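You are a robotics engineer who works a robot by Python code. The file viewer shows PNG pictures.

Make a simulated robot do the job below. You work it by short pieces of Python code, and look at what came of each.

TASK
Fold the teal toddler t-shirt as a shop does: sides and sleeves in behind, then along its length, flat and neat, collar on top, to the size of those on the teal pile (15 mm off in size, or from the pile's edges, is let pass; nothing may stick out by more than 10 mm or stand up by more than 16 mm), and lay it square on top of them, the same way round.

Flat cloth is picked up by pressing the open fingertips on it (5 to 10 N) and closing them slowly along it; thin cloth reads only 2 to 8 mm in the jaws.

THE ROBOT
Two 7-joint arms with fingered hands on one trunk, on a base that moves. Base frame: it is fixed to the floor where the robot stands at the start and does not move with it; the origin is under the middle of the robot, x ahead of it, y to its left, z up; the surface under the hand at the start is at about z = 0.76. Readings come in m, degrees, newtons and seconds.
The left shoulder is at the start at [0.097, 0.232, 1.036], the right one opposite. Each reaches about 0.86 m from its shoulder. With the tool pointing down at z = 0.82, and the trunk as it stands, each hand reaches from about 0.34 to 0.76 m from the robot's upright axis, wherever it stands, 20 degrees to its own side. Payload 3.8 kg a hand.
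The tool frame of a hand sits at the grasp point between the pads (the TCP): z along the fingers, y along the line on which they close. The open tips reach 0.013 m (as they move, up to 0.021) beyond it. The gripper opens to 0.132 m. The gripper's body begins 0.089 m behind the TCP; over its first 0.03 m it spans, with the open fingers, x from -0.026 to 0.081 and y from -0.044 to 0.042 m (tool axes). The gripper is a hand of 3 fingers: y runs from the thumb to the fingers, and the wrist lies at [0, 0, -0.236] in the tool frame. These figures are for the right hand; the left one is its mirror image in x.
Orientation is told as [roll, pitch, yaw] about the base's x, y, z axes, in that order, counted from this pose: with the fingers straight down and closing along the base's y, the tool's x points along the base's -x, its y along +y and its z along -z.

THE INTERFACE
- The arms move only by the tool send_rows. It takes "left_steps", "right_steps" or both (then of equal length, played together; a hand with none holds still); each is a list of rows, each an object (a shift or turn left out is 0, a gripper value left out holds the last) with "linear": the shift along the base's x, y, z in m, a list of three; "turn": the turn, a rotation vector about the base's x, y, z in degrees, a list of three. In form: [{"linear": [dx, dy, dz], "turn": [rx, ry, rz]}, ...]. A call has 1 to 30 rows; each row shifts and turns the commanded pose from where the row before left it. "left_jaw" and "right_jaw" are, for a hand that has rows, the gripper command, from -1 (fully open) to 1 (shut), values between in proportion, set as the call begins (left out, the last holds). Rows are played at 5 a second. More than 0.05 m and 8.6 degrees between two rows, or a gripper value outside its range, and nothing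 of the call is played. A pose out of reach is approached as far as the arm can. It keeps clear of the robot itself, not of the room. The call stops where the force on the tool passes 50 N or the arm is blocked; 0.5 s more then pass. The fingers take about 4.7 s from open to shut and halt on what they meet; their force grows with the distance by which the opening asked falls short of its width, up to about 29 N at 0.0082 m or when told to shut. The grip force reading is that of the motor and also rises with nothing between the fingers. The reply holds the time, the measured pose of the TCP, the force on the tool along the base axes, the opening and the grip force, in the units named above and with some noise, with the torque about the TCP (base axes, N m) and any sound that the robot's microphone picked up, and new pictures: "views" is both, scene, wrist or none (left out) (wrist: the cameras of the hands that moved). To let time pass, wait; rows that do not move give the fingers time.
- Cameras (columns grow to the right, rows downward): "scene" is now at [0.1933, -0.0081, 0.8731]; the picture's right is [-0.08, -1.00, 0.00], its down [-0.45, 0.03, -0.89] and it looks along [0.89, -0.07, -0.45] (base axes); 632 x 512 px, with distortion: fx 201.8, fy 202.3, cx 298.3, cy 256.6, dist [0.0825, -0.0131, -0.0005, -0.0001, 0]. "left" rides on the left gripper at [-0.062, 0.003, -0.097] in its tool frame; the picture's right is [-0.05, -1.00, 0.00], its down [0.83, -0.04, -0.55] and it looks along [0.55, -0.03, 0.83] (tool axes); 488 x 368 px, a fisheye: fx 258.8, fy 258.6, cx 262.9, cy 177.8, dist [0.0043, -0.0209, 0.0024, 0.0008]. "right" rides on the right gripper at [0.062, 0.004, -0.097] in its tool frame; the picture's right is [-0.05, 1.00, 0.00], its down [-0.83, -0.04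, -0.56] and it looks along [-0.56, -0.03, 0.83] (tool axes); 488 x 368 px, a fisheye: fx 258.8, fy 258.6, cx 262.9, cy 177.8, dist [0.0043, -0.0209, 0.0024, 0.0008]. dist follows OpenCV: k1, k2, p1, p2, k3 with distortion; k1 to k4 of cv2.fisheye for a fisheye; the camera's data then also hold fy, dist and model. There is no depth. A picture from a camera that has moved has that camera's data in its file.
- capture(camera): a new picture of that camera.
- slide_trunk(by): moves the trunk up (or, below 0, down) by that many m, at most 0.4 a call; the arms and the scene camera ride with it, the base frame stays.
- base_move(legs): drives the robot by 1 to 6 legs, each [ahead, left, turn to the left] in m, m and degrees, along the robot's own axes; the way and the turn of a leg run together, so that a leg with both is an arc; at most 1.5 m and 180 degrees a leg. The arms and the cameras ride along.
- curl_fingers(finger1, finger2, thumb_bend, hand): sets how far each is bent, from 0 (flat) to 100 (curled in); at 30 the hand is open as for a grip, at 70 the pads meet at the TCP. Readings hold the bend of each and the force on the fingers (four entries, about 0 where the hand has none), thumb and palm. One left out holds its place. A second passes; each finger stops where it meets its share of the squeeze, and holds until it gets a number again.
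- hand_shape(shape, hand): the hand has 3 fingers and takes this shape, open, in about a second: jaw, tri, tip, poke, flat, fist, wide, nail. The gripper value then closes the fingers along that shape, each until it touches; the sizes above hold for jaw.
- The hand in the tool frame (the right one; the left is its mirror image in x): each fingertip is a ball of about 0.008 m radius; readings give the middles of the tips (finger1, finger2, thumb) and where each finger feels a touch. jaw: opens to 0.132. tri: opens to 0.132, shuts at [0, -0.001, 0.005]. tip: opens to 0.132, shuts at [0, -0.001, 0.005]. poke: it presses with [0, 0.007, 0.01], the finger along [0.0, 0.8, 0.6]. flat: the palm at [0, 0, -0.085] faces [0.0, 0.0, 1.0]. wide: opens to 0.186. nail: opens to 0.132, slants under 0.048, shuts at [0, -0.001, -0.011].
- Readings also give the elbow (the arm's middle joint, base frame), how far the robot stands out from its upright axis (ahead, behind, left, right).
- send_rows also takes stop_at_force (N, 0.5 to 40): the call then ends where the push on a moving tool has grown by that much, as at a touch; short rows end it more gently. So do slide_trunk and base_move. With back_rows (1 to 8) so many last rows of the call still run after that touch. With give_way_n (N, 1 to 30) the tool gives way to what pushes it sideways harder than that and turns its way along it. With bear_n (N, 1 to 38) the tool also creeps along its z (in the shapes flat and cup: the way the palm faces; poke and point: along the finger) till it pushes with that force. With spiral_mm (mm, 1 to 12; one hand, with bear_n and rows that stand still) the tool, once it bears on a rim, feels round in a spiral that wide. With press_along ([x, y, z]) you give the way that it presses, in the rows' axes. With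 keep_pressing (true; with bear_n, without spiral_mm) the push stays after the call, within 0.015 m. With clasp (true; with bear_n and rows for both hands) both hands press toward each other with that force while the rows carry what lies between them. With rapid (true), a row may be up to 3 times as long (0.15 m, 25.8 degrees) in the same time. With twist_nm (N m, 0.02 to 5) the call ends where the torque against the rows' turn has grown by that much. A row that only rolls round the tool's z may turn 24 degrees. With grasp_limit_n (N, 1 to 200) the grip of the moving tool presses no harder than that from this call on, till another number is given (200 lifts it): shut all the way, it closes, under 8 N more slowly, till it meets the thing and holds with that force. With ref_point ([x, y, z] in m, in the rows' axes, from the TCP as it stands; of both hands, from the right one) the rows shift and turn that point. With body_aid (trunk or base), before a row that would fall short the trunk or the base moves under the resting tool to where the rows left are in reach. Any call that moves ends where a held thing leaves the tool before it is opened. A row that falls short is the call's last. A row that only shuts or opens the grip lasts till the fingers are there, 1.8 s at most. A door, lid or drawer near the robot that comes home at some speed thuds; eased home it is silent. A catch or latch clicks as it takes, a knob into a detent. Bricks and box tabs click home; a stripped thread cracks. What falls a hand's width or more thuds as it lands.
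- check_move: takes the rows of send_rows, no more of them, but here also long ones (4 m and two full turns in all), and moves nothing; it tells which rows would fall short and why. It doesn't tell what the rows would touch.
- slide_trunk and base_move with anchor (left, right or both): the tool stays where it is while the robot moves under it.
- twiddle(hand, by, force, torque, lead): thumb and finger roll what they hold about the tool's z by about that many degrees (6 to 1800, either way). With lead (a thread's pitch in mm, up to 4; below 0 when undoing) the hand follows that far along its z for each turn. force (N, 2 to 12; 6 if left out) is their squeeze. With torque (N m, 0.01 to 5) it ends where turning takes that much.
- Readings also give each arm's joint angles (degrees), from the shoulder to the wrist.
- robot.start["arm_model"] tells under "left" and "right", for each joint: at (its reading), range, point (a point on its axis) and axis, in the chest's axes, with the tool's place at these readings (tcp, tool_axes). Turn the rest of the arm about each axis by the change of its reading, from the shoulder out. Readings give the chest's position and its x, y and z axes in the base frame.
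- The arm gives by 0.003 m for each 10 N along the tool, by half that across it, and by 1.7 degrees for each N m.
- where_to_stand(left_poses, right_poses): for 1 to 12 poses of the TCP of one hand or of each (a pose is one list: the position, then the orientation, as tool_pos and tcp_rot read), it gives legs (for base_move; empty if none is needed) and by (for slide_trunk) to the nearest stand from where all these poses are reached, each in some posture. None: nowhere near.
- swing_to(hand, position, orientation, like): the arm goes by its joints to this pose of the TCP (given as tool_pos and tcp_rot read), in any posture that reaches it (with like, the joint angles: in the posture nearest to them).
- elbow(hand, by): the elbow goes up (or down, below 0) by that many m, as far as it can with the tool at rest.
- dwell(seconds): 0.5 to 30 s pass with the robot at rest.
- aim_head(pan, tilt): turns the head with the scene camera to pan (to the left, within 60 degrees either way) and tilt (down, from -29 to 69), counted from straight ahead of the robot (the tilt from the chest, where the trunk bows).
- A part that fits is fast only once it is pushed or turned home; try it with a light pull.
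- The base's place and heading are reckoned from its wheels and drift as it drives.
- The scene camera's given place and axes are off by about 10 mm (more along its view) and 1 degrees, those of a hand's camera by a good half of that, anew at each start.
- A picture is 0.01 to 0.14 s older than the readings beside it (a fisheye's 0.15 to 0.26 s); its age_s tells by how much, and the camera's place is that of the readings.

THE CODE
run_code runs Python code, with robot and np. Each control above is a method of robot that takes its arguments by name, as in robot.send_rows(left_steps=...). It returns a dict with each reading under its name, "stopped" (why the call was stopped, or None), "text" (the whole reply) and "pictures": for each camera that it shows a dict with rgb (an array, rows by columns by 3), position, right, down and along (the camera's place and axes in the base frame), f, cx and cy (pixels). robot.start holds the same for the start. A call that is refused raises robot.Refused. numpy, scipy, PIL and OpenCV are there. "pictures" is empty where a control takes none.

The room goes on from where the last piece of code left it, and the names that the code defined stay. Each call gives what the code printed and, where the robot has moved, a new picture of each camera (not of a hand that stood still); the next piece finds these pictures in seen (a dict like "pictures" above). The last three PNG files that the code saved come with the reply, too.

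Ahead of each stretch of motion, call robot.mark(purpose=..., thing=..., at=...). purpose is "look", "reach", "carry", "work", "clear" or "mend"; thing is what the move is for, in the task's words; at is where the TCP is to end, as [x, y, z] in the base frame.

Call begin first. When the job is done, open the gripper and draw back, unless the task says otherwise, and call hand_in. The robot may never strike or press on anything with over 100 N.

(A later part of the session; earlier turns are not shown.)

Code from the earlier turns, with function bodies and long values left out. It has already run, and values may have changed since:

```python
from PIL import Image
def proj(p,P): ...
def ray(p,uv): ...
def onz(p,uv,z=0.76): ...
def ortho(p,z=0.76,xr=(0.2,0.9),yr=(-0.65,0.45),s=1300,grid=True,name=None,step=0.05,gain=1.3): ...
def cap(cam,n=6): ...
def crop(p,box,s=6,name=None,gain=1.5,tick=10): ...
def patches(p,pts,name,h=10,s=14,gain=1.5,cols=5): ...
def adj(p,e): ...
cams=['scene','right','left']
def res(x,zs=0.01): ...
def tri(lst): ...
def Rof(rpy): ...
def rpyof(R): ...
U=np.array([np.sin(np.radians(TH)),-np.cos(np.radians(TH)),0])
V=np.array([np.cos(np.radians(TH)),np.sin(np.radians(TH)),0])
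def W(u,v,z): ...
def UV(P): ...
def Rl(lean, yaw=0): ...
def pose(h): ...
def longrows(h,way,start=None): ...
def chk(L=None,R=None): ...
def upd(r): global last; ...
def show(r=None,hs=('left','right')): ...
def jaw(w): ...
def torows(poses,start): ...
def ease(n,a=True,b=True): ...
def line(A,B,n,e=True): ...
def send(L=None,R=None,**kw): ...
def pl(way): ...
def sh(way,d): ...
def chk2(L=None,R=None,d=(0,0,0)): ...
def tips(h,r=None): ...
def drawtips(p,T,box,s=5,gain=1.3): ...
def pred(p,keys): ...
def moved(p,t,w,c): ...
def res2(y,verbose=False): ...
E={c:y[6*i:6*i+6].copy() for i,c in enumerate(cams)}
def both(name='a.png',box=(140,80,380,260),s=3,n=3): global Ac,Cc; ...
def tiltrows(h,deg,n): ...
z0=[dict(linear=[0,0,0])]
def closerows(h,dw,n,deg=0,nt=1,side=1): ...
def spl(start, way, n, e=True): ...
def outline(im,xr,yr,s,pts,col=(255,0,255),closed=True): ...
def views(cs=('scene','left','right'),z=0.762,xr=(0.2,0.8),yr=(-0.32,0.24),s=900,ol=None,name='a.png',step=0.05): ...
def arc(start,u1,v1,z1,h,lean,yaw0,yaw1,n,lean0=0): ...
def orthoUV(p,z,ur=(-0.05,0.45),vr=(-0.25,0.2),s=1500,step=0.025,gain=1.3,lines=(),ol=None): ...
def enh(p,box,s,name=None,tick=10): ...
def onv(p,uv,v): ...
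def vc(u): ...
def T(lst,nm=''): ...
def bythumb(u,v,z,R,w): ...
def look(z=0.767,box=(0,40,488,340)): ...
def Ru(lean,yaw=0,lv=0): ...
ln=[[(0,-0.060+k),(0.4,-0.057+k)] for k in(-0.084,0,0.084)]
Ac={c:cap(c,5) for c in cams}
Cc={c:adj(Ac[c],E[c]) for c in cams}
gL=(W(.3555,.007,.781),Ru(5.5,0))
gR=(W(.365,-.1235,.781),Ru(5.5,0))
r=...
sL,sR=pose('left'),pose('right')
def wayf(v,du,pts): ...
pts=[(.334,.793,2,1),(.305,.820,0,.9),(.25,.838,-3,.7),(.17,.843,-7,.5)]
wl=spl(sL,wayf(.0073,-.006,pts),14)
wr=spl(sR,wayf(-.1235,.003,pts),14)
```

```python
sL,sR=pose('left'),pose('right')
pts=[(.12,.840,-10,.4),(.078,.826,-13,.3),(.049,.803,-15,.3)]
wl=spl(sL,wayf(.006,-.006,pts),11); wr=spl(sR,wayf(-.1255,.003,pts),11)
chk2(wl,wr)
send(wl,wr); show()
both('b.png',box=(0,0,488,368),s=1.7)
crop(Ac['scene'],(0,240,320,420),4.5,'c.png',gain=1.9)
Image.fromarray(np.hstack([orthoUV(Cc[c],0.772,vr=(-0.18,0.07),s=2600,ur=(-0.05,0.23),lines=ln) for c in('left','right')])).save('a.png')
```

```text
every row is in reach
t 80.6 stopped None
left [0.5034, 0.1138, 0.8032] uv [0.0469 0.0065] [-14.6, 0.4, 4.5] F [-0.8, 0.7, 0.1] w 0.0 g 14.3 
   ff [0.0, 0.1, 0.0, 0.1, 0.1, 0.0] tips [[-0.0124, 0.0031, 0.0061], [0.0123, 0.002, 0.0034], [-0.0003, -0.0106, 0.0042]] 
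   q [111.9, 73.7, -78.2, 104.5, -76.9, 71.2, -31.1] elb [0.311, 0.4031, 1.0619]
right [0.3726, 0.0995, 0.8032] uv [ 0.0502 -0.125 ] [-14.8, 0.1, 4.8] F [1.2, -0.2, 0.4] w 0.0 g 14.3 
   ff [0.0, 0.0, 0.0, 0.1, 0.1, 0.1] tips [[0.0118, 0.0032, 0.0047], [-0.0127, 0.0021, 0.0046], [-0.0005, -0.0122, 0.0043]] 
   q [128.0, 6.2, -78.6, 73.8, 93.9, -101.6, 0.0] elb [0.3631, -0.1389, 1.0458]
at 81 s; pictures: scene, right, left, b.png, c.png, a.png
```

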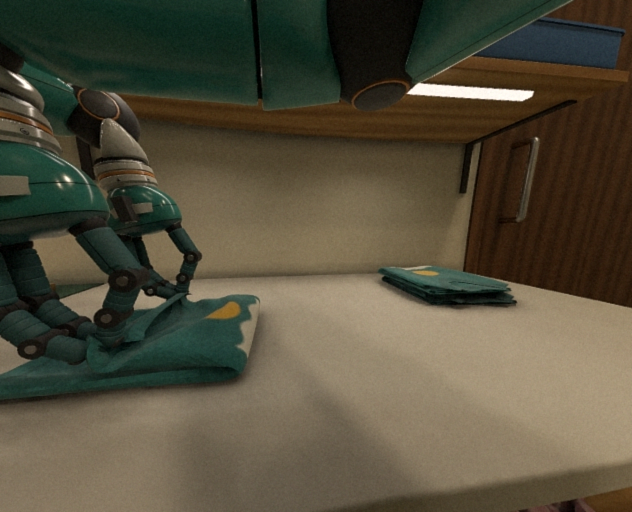

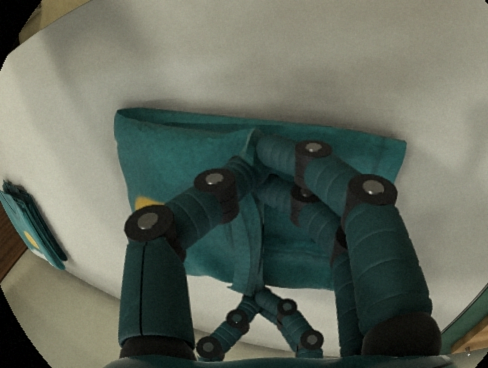

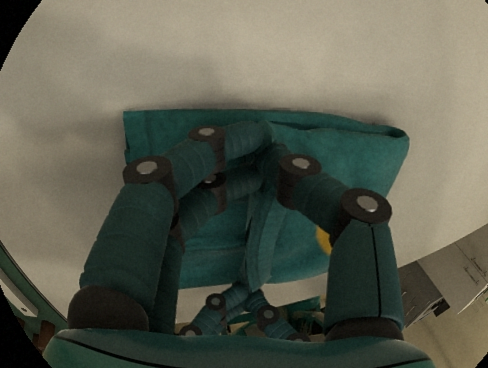

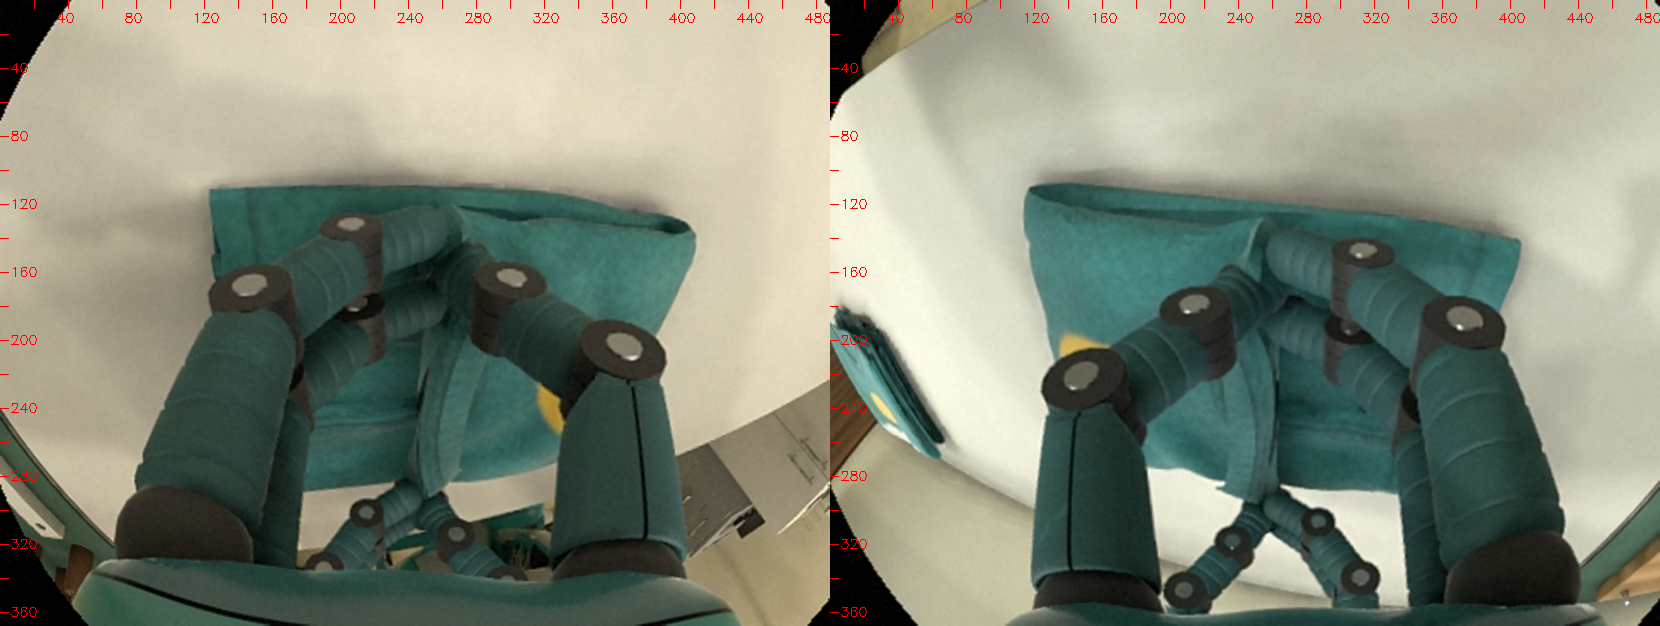

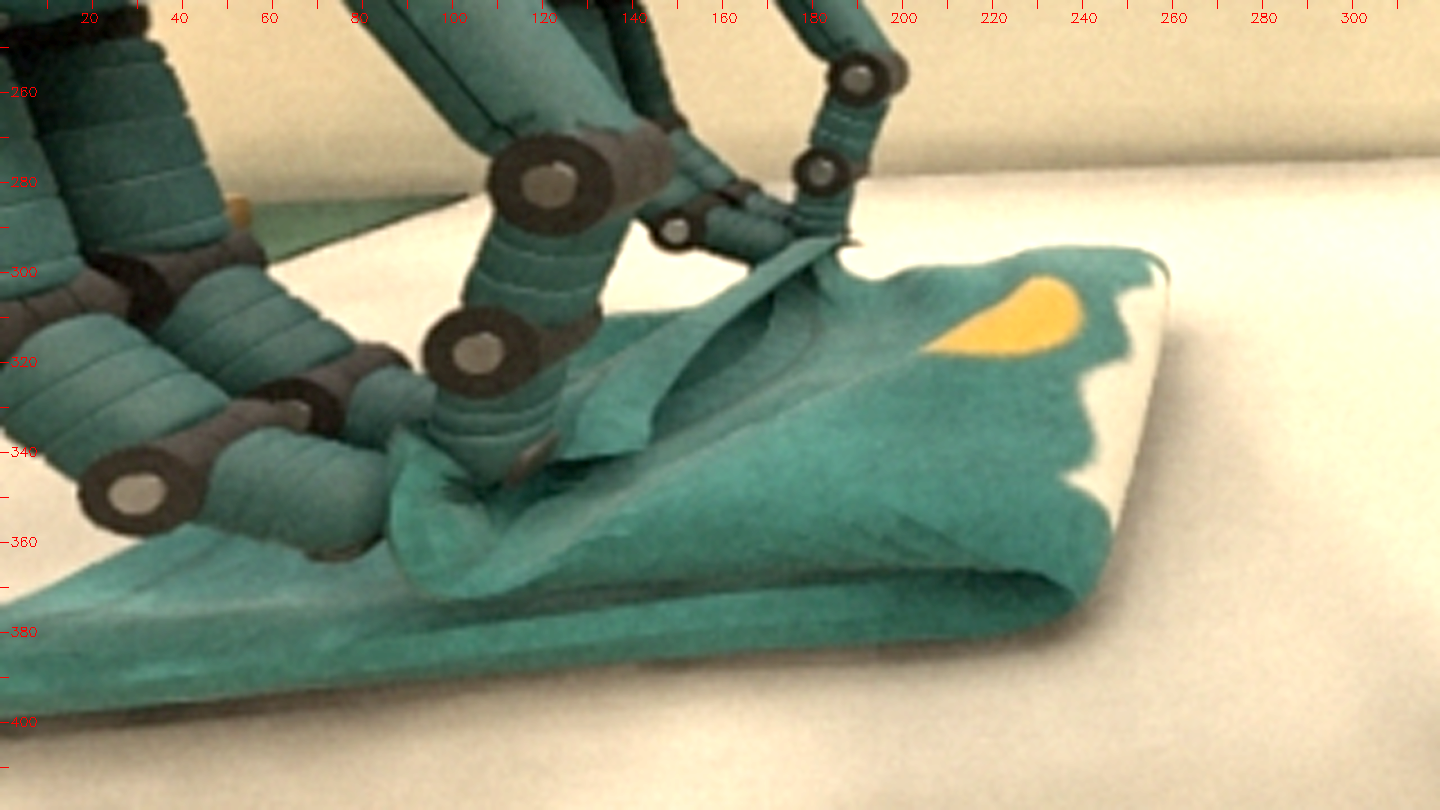

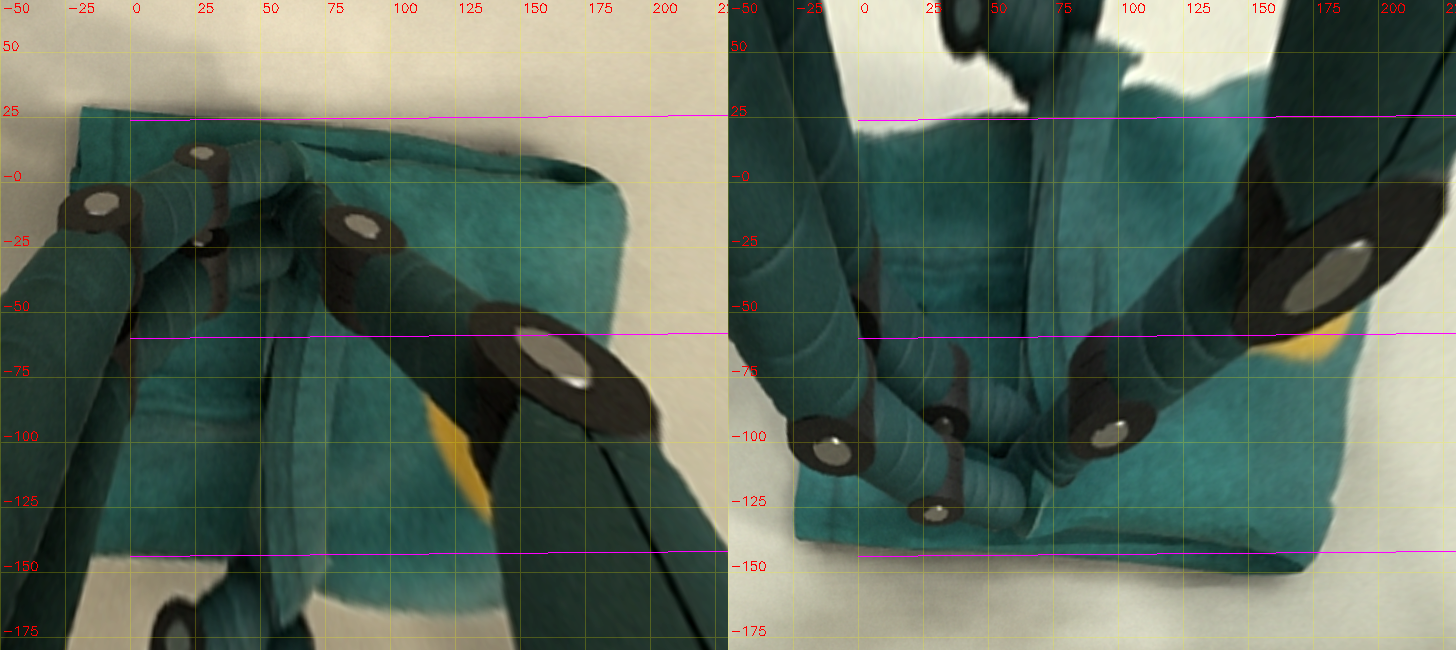

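```python
Ac={c:cap(c,8) for c in cams}; Cc={c:adj(Ac[c],E[c]) for c in cams}
a=drawtips(Cc['left'],tips('right'),(190,255,310,335),6); b=drawtips(Cc['right'],tips('left'),(200,255,320,335),6)
c=drawtips(Cc['scene'],np.vstack([tips('left'),tips('right')]),(0,260,240,380),6,2)
Image.fromarray(np.vstack([np.hstack([a,b]),c])).save('a.png')
for nm,c,uv,z in[('hem far','left',(123,111),.768),('hem near','right',(406,141),.769),('fold far','left',(408,137),.775),('fold near','right',(114,115),.775)]:
    print(nm,np.round(UV(onz(Cc[c],[uv],z))[0],4))
T([('scene',(243,371)),('right',(114.5,113))],'fold near')
T([('scene',(259,300)),('left',(408,137))],'fold far')
T([('scene',(240,309)),('right',(134.5,200))],'sun edge fold side')
T([('scene',(204,318)),('left',(316,236))],'sun edge collar side')
```

```text
hem far [-0.0196  0.0278]
hem near [-0.0249 -0.136 ]
fold far [0.1822 0.0008]
fold near [ 0.1719 -0.1469]
fold near [ 0.173  -0.1491] 0.7696 [array([ 1.7, -3.7]), array([ 2.4, -3.3])]
fold far [0.1801 0.0022] 0.7779 [array([-0.4,  0.4]), array([1.1, 0.1])]
sun edge fold side [ 0.1599 -0.083 ] 0.7964 [array([-1. ,  2.3]), array([-2.3,  2.8])]
sun edge collar side [ 0.1121 -0.0774] 0.7867 [array([-5.5,  2.1]), array([ 7.2, -2.1])]
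at 81 s; pictures: a.png
```

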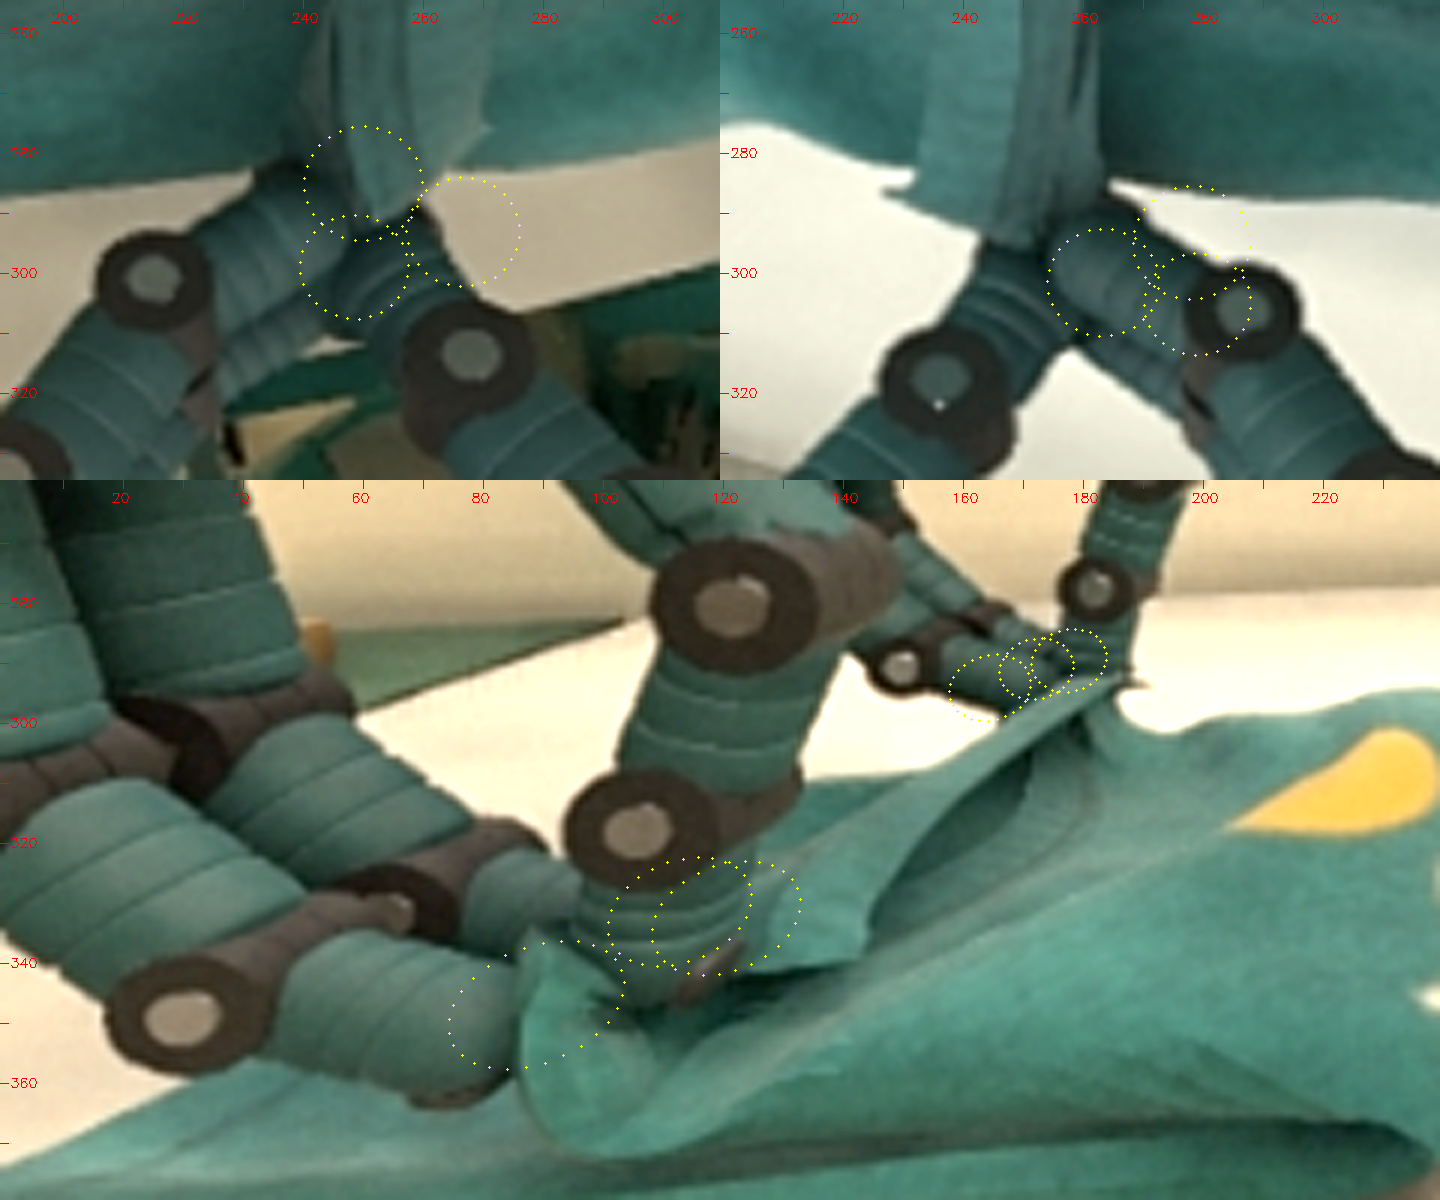

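```python
sL,sR=pose('left'),pose('right')
gl=(W(.030,.005,.803),Ru(-12,0)); gr=(W(.030,-.1235,.803),Ru(-12,0))
robot.mark(purpose='clear',thing='shoulders of the teal t-shirt',at=[float(a) for a in gr[0]])
send(line(sL,gl,7),line(sR,gr,7),left_jaw=jaw(0.04),right_jaw=jaw(0.04),grasp_limit_n=200); show()
Ac={c:cap(c,6) for c in cams}; Cc={c:adj(Ac[c],E[c]) for c in cams}
Image.fromarray(np.hstack([enh(Ac['left'],(120,90,440,320),2.6,tick=20),enh(Ac['right'],(90,90,410,320),2.6,tick=20)])).save('a.png')
crop(Ac['scene'],(0,260,280,420),5,'c.png',gain=1.9);
```

```text
t 82.7 stopped None
left [0.5006, 0.1304, 0.8032] uv [0.0301 0.0051] [-12.4, -0.1, 4.9] F [-0.1, 0.4, -0.2] w 0.0395 g 0.0 
   ff [0.0, 0.0, 0.1, 0.0, 0.0, 0.0] tips [[-0.012, 0.0275, 0.0057], [0.0124, 0.0284, 0.0048], [0.0002, -0.0287, 0.0037]] 
   q [112.1, 75.4, -78.5, 105.6, -78.0, 72.7, -30.8] elb [0.3041, 0.4091, 1.065]
right [0.3725, 0.12, 0.8029] uv [ 0.0298 -0.1234] [-12.4, -0.3, 4.9] F [-0.1, 0.0, -0.1] w 0.0403 g 0.1 
   ff [0.0, 0.0, 0.1, 0.0, 0.0, 0.1] tips [[0.0112, 0.0288, 0.0053], [-0.0119, 0.0283, 0.0048], [0.0001, -0.0295, 0.0036]] 
   q [128.2, 4.0, -77.7, 70.7, 92.9, -100.0, -1.0] elb [0.358, -0.128, 1.0442]
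at 83 s; pictures: scene, right, left, a.png, c.png
```

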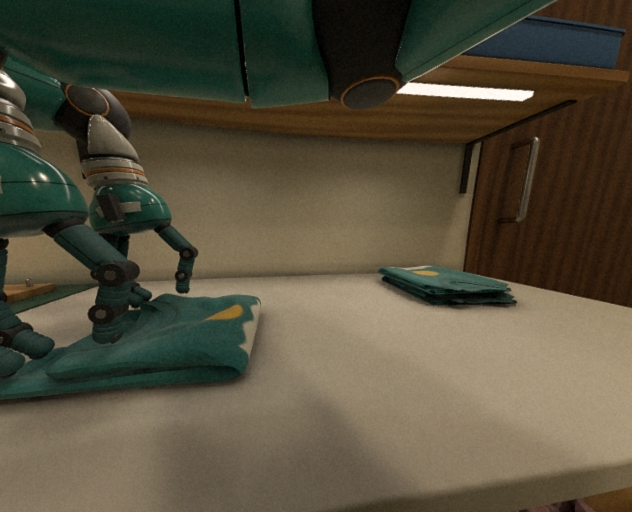

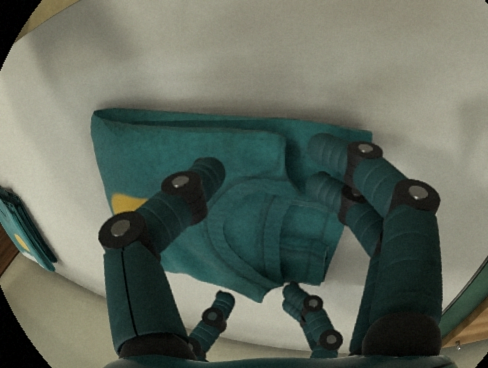

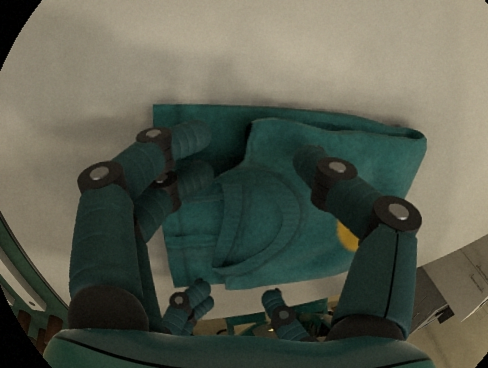

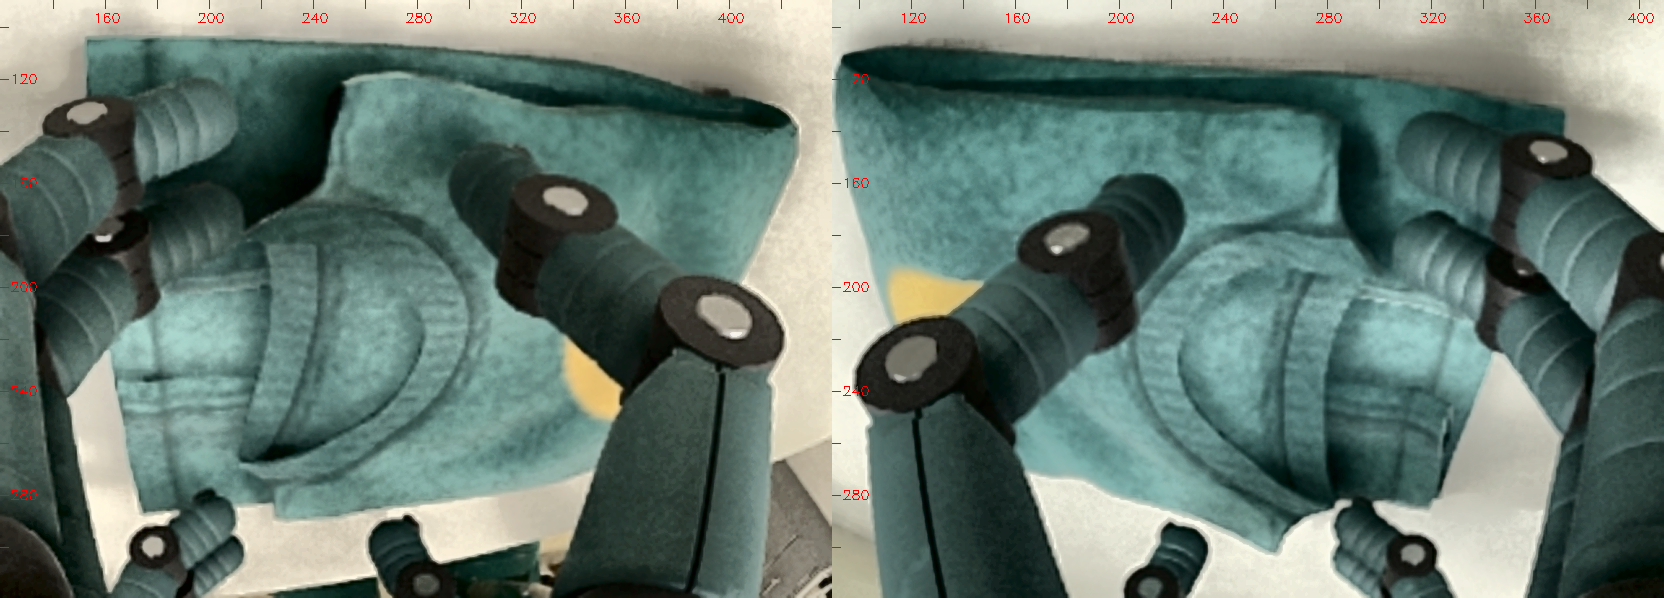

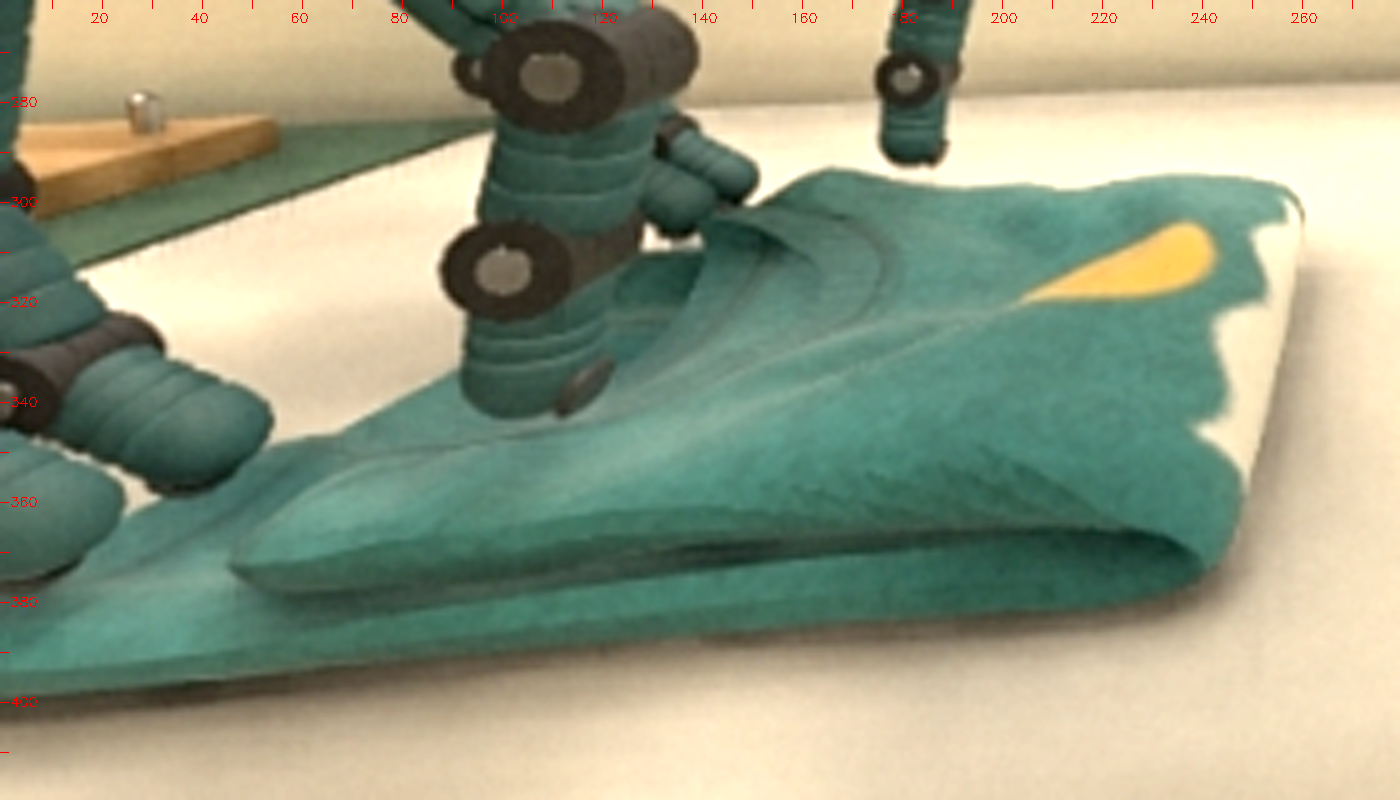

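```python
def shifted(p,d): q=dict(p); q['position']=p['position']+d; return q
Cc['right']=shifted(Cc['right'],-0.008*U+0.002*V); Cc['left']=shifted(Cc['left'],0.003*U)
T([('left',(153,104)),('right',(322,284))],'hem far')
T([('left',(174,286)),('right',(371,131))],'hem near')
T([('left',(251,121)),('right',(260,302))],'shoulder far')
T([('left',(225,289)),('right',(284,135))],'shoulder near')
T([('left',(211,267)),('right',(303,196))],'tip near')
T([('left',(205,186)),('right',(283,284))],'tip far')
T([('left',(281,222)),('right',(222,222))],'front neck')
T([('left',(426,140)),('scene',(260,302))],'fold far')
T([('right',(91,115)),('scene',(244,371))],'fold near')
Image.fromarray(np.hstack([orthoUV(Cc[c],0.778,vr=(-0.18,0.07),s=2600,ur=(-0.05,0.23),lines=ln) for c in('left','right')])).save('a.png')
```

```text
hem far [-0.0192  0.0267] 0.7657 [array([-2.4,  0.3]), array([-1.4, -0.4])]
hem near [-0.0313 -0.1377] 0.7747 [array([-0.2,  0. ]), array([-0.3, -0.1])]
shoulder far [0.0343 0.0241] 0.7958 [array([0.9, 0.1]), array([ 0.5, -0. ])]
shoulder near [ 0.0159 -0.1358] 0.7843 [array([-0.2, -0. ]), array([-0.3, -0. ])]
tip near [ 0.0055 -0.0975] 0.7858 [array([-1.7,  0.1]), array([-2.2, -0.2])]
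tip far [ 0.0119 -0.0126] 0.795 [array([ 4. , -0.1]), array([2.7, 0.4])]
front neck [ 0.0621 -0.0615] 0.7802 [array([0.4, 0.1]), array([ 0.4, -0.1])]
fold far [0.1829 0.0012] 0.7761 [array([-1. , -0.1]), array([ 0.4, -0.4])]
fold near [ 0.1728 -0.145 ] 0.7653 [array([ 1.4, -2.1]), array([ 1. , -2.5])]
at 83 s; pictures: a.png
```

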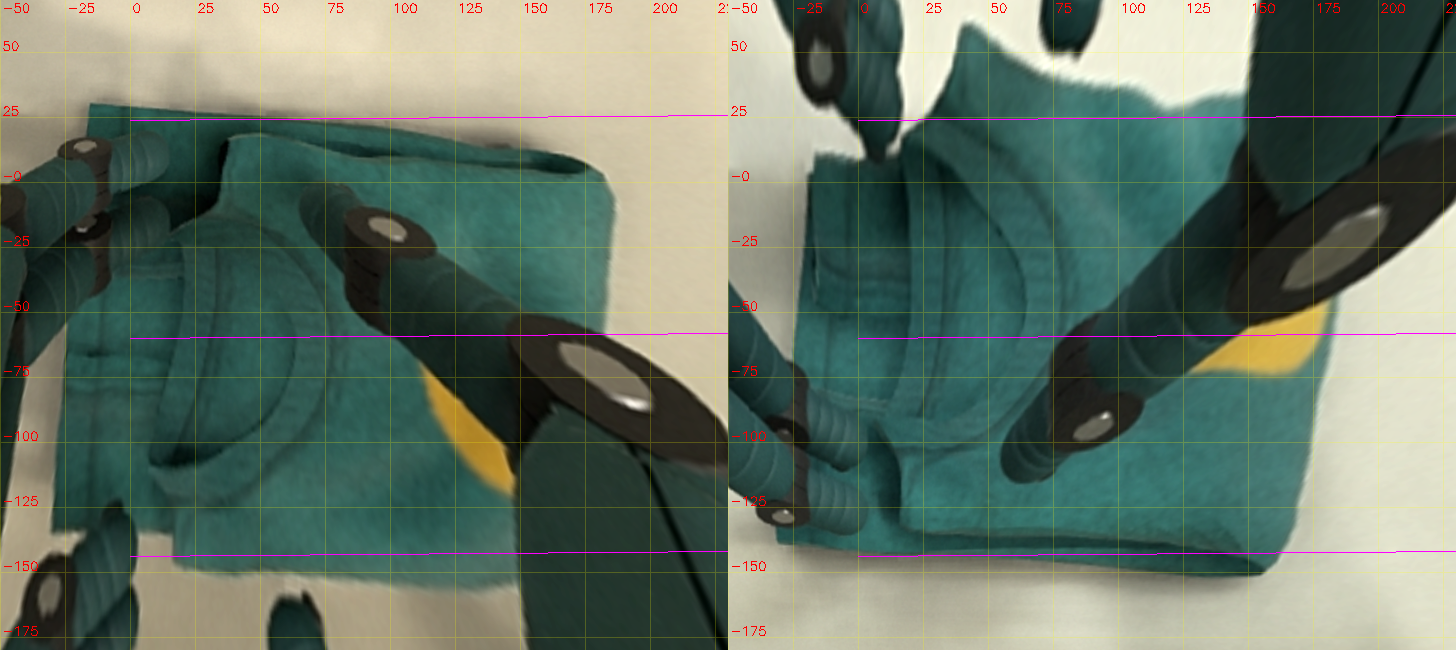

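```python
sL,sR=pose('left'),pose('right')
l1=(W(.019,.009,.802),Ru(-7,-4)); l2=(W(.0185,.009,.7825),Ru(-5.5,-5))
r1=(W(.019,-.130,.802),Ru(-7,-4)); r2=(W(.018,-.130,.7825),Ru(-5.5,-5))
wl=line(sL,l1,3)+line(l1,l2,3); wr=line(sR,r1,3)+line(r1,r2,3)
chk2(wl,wr)
robot.mark(purpose='work',thing='top half of the teal t-shirt, drawn even with the hem',at=[float(a) for a in r2[0]])
send(wl,wr,left_jaw=jaw(0.055),right_jaw=jaw(0.055)); show()
r=upd(robot.send_rows(left_steps=z0*4,right_steps=z0*4,bear_n=3.5)); show(); print(r['left_wrist_torque'],r['right_wrist_torque'],r['left_bend'],r['right_bend'])
def look2(z=0.775,dR=-0.008,dL=0.003,ur=(-0.06,0.22),vr=(-0.18,0.07)):
    both('b.png',box=(0,40,488,340),s=1.7,n=5)
    Cc['right']=shifted(Cc['right'],dR*U+0.002*V); Cc['left']=shifted(Cc['left'],dL*U)
    Image.fromarray(np.hstack([orthoUV(Cc[c],z,vr=vr,s=2600,ur=ur) for c in('left','right')])).save('a.png')
look2()
```

```text
every row is in reach
t 84.4 stopped None
left [0.5034, 0.142, 0.7828] uv [0.0188 0.0089] [-5.5, -0.8, 0.2] F [0.0, 0.4, 0.1] w 0.0542 g 0.0 
   ff [0.0, 0.0, 0.0, 0.0, 0.0, 0.0] tips [[-0.0119, 0.0351, 0.0049], [0.0122, 0.0348, 0.0051], [-0.0001, -0.0355, 0.0045]] 
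   q [112.3, 72.3, -80.8, 104.4, -83.1, 76.4, -33.0] elb [0.3159, 0.3971, 1.0601]
right [0.3654, 0.1308, 0.7823] uv [ 0.0184 -0.1296] [-5.5, -0.6, 0.2] F [-0.3, 0.0, 0.6] w 0.0542 g 0.0 
   ff [0.0, 0.0, 0.0, 0.1, 0.0, 0.0] tips [[0.0119, 0.0343, 0.0052], [-0.0124, 0.0353, 0.0046], [0.0005, -0.0352, 0.0041]] 
   q [124.4, 6.5, -76.8, 76.4, 89.8, -93.8, 6.2] elb [0.3671, -0.1459, 1.027]
t 85.7 stopped None
left [0.503, 0.1417, 0.7796] uv [0.0191 0.0084] [-5.2, -0.4, -0.2] F [0.1, 0.2, 3.2] w 0.054 g 0.1 
   ff [0.0, 0.1, 0.1, 0.0, 0.0, 0.0] tips [[-0.0119, 0.0351, 0.0049], [0.0122, 0.0348, 0.0051], [-0.0001, -0.0355, 0.0045]] 
   q [112.1, 71.9, -80.9, 104.0, -83.1, 76.6, -33.4] elb [0.3178, 0.3951, 1.058]
right [0.3653, 0.1308, 0.7796] uv [ 0.0184 -0.1297] [-5.4, -0.6, 0.2] F [0.0, 0.0, 2.7] w 0.0545 g 0.2 
   ff [0.1, 0.1, 0.1, 0.0, 0.0, 0.0] tips [[0.0119, 0.0343, 0.0052], [-0.0124, 0.0353, 0.0046], [0.0005, -0.0365, 0.0046]] 
   q [124.1, 6.4, -77.0, 76.4, 89.5, -93.5, 6.2] elb [0.367, -0.1461, 1.0249]
[0.05, 0.03, 0.0] [0.06, -0.06, -0.01] [54.0, 54.0, 54.0] [54.0, 53.0, 53.0]
at 86 s; pictures: scene, right, left, b.png, a.png
```

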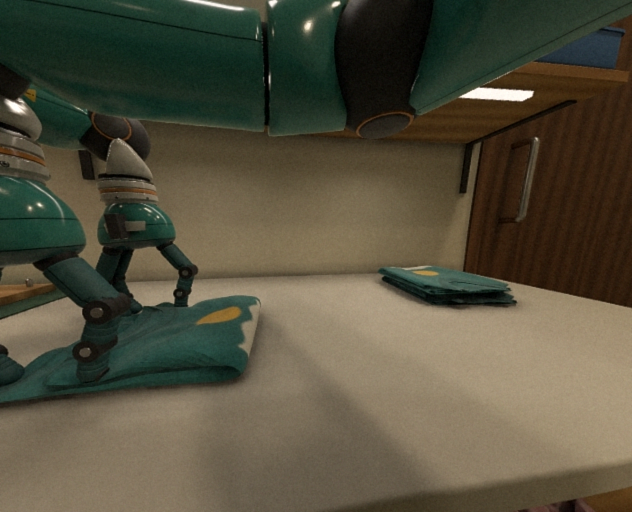

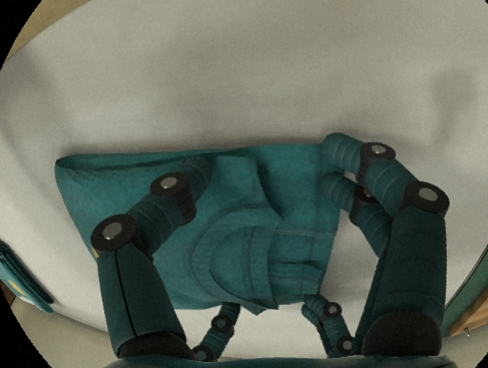

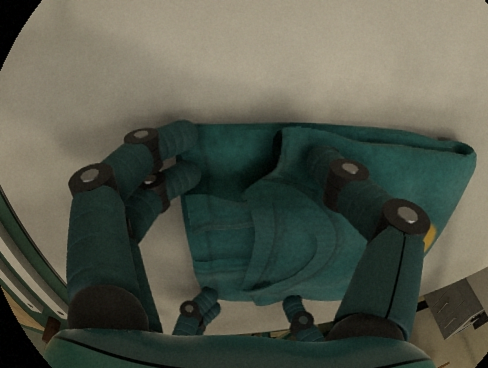

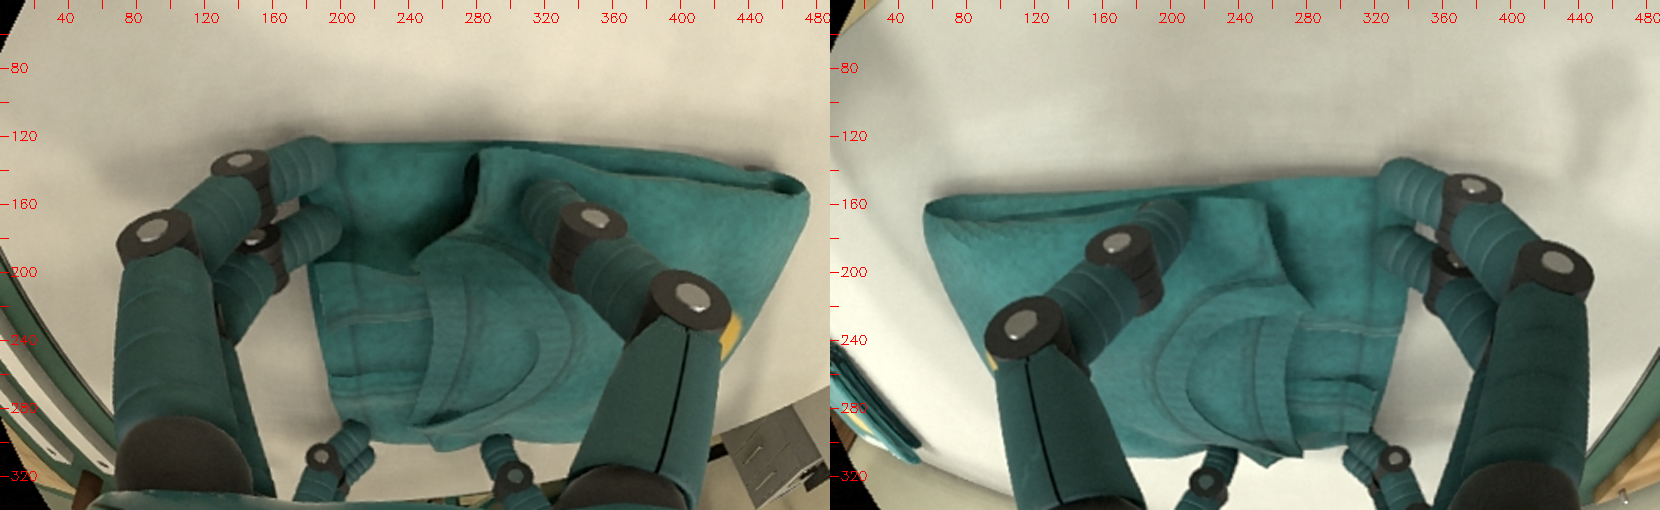

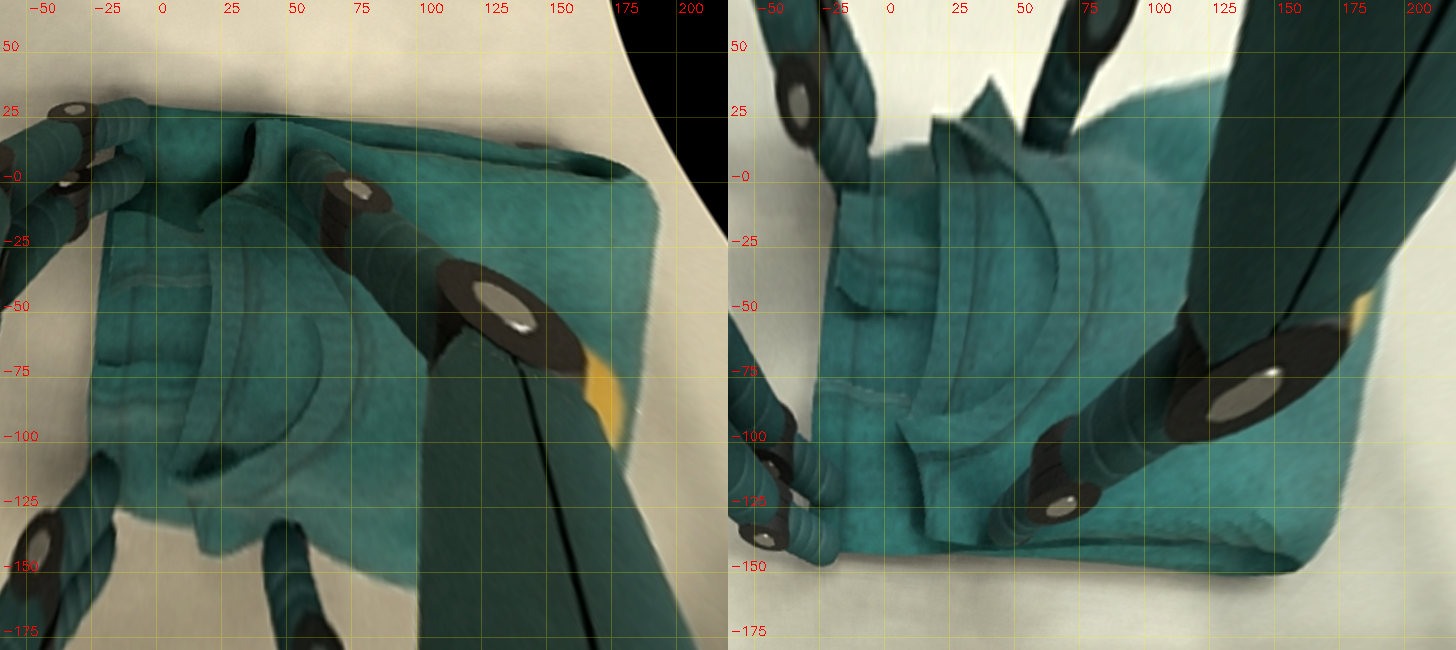

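```python
r=upd(robot.curl_fingers(thumb_bend=62,hand='left')); r=upd(robot.curl_fingers(thumb_bend=62,hand='right')); show(); print(r['left_wrist_torque'],r['right_wrist_torque'],r['left_bend'],r['right_bend'])
look2()
crop(Ac['scene'],(0,260,280,420),5,'c.png',gain=1.9);
```

```text
t 87.8 stopped None
left [0.5029, 0.1416, 0.7798] uv [0.0192 0.0083] [-5.2, -0.5, -0.1] F [0.4, 0.3, 2.9] w 0.044 g 0.0 
   ff [0.0, 0.0, 0.1, 0.1, 0.1, 0.0] tips [[-0.0119, 0.0351, 0.0049], [0.0122, 0.0348, 0.0051], [-0.0001, -0.0224, 0.0041]] 
   q [112.1, 71.9, -80.9, 104.1, -83.2, 76.6, -33.2] elb [0.3178, 0.3951, 1.058]
right [0.3653, 0.1306, 0.7796] uv [ 0.0186 -0.1297] [-5.4, -0.6, 0.2] F [0.0, -0.4, 2.4] w 0.0442 g 0.0 
   ff [0.0, 0.1, 0.1, 0.0, 0.0, 0.1] tips [[0.0119, 0.0343, 0.0052], [-0.0115, 0.0364, 0.0049], [0.0004, -0.0232, 0.0045]] 
   q [124.1, 6.4, -77.0, 76.5, 89.6, -93.5, 6.2] elb [0.367, -0.1461, 1.0249]
[0.02, 0.06, -0.01] [0.07, -0.05, -0.02] [54.0, 54.0, 62.0] [54.0, 53.0, 62.0]
at 88 s; pictures: scene, right, left, b.png, a.png, c.png
```

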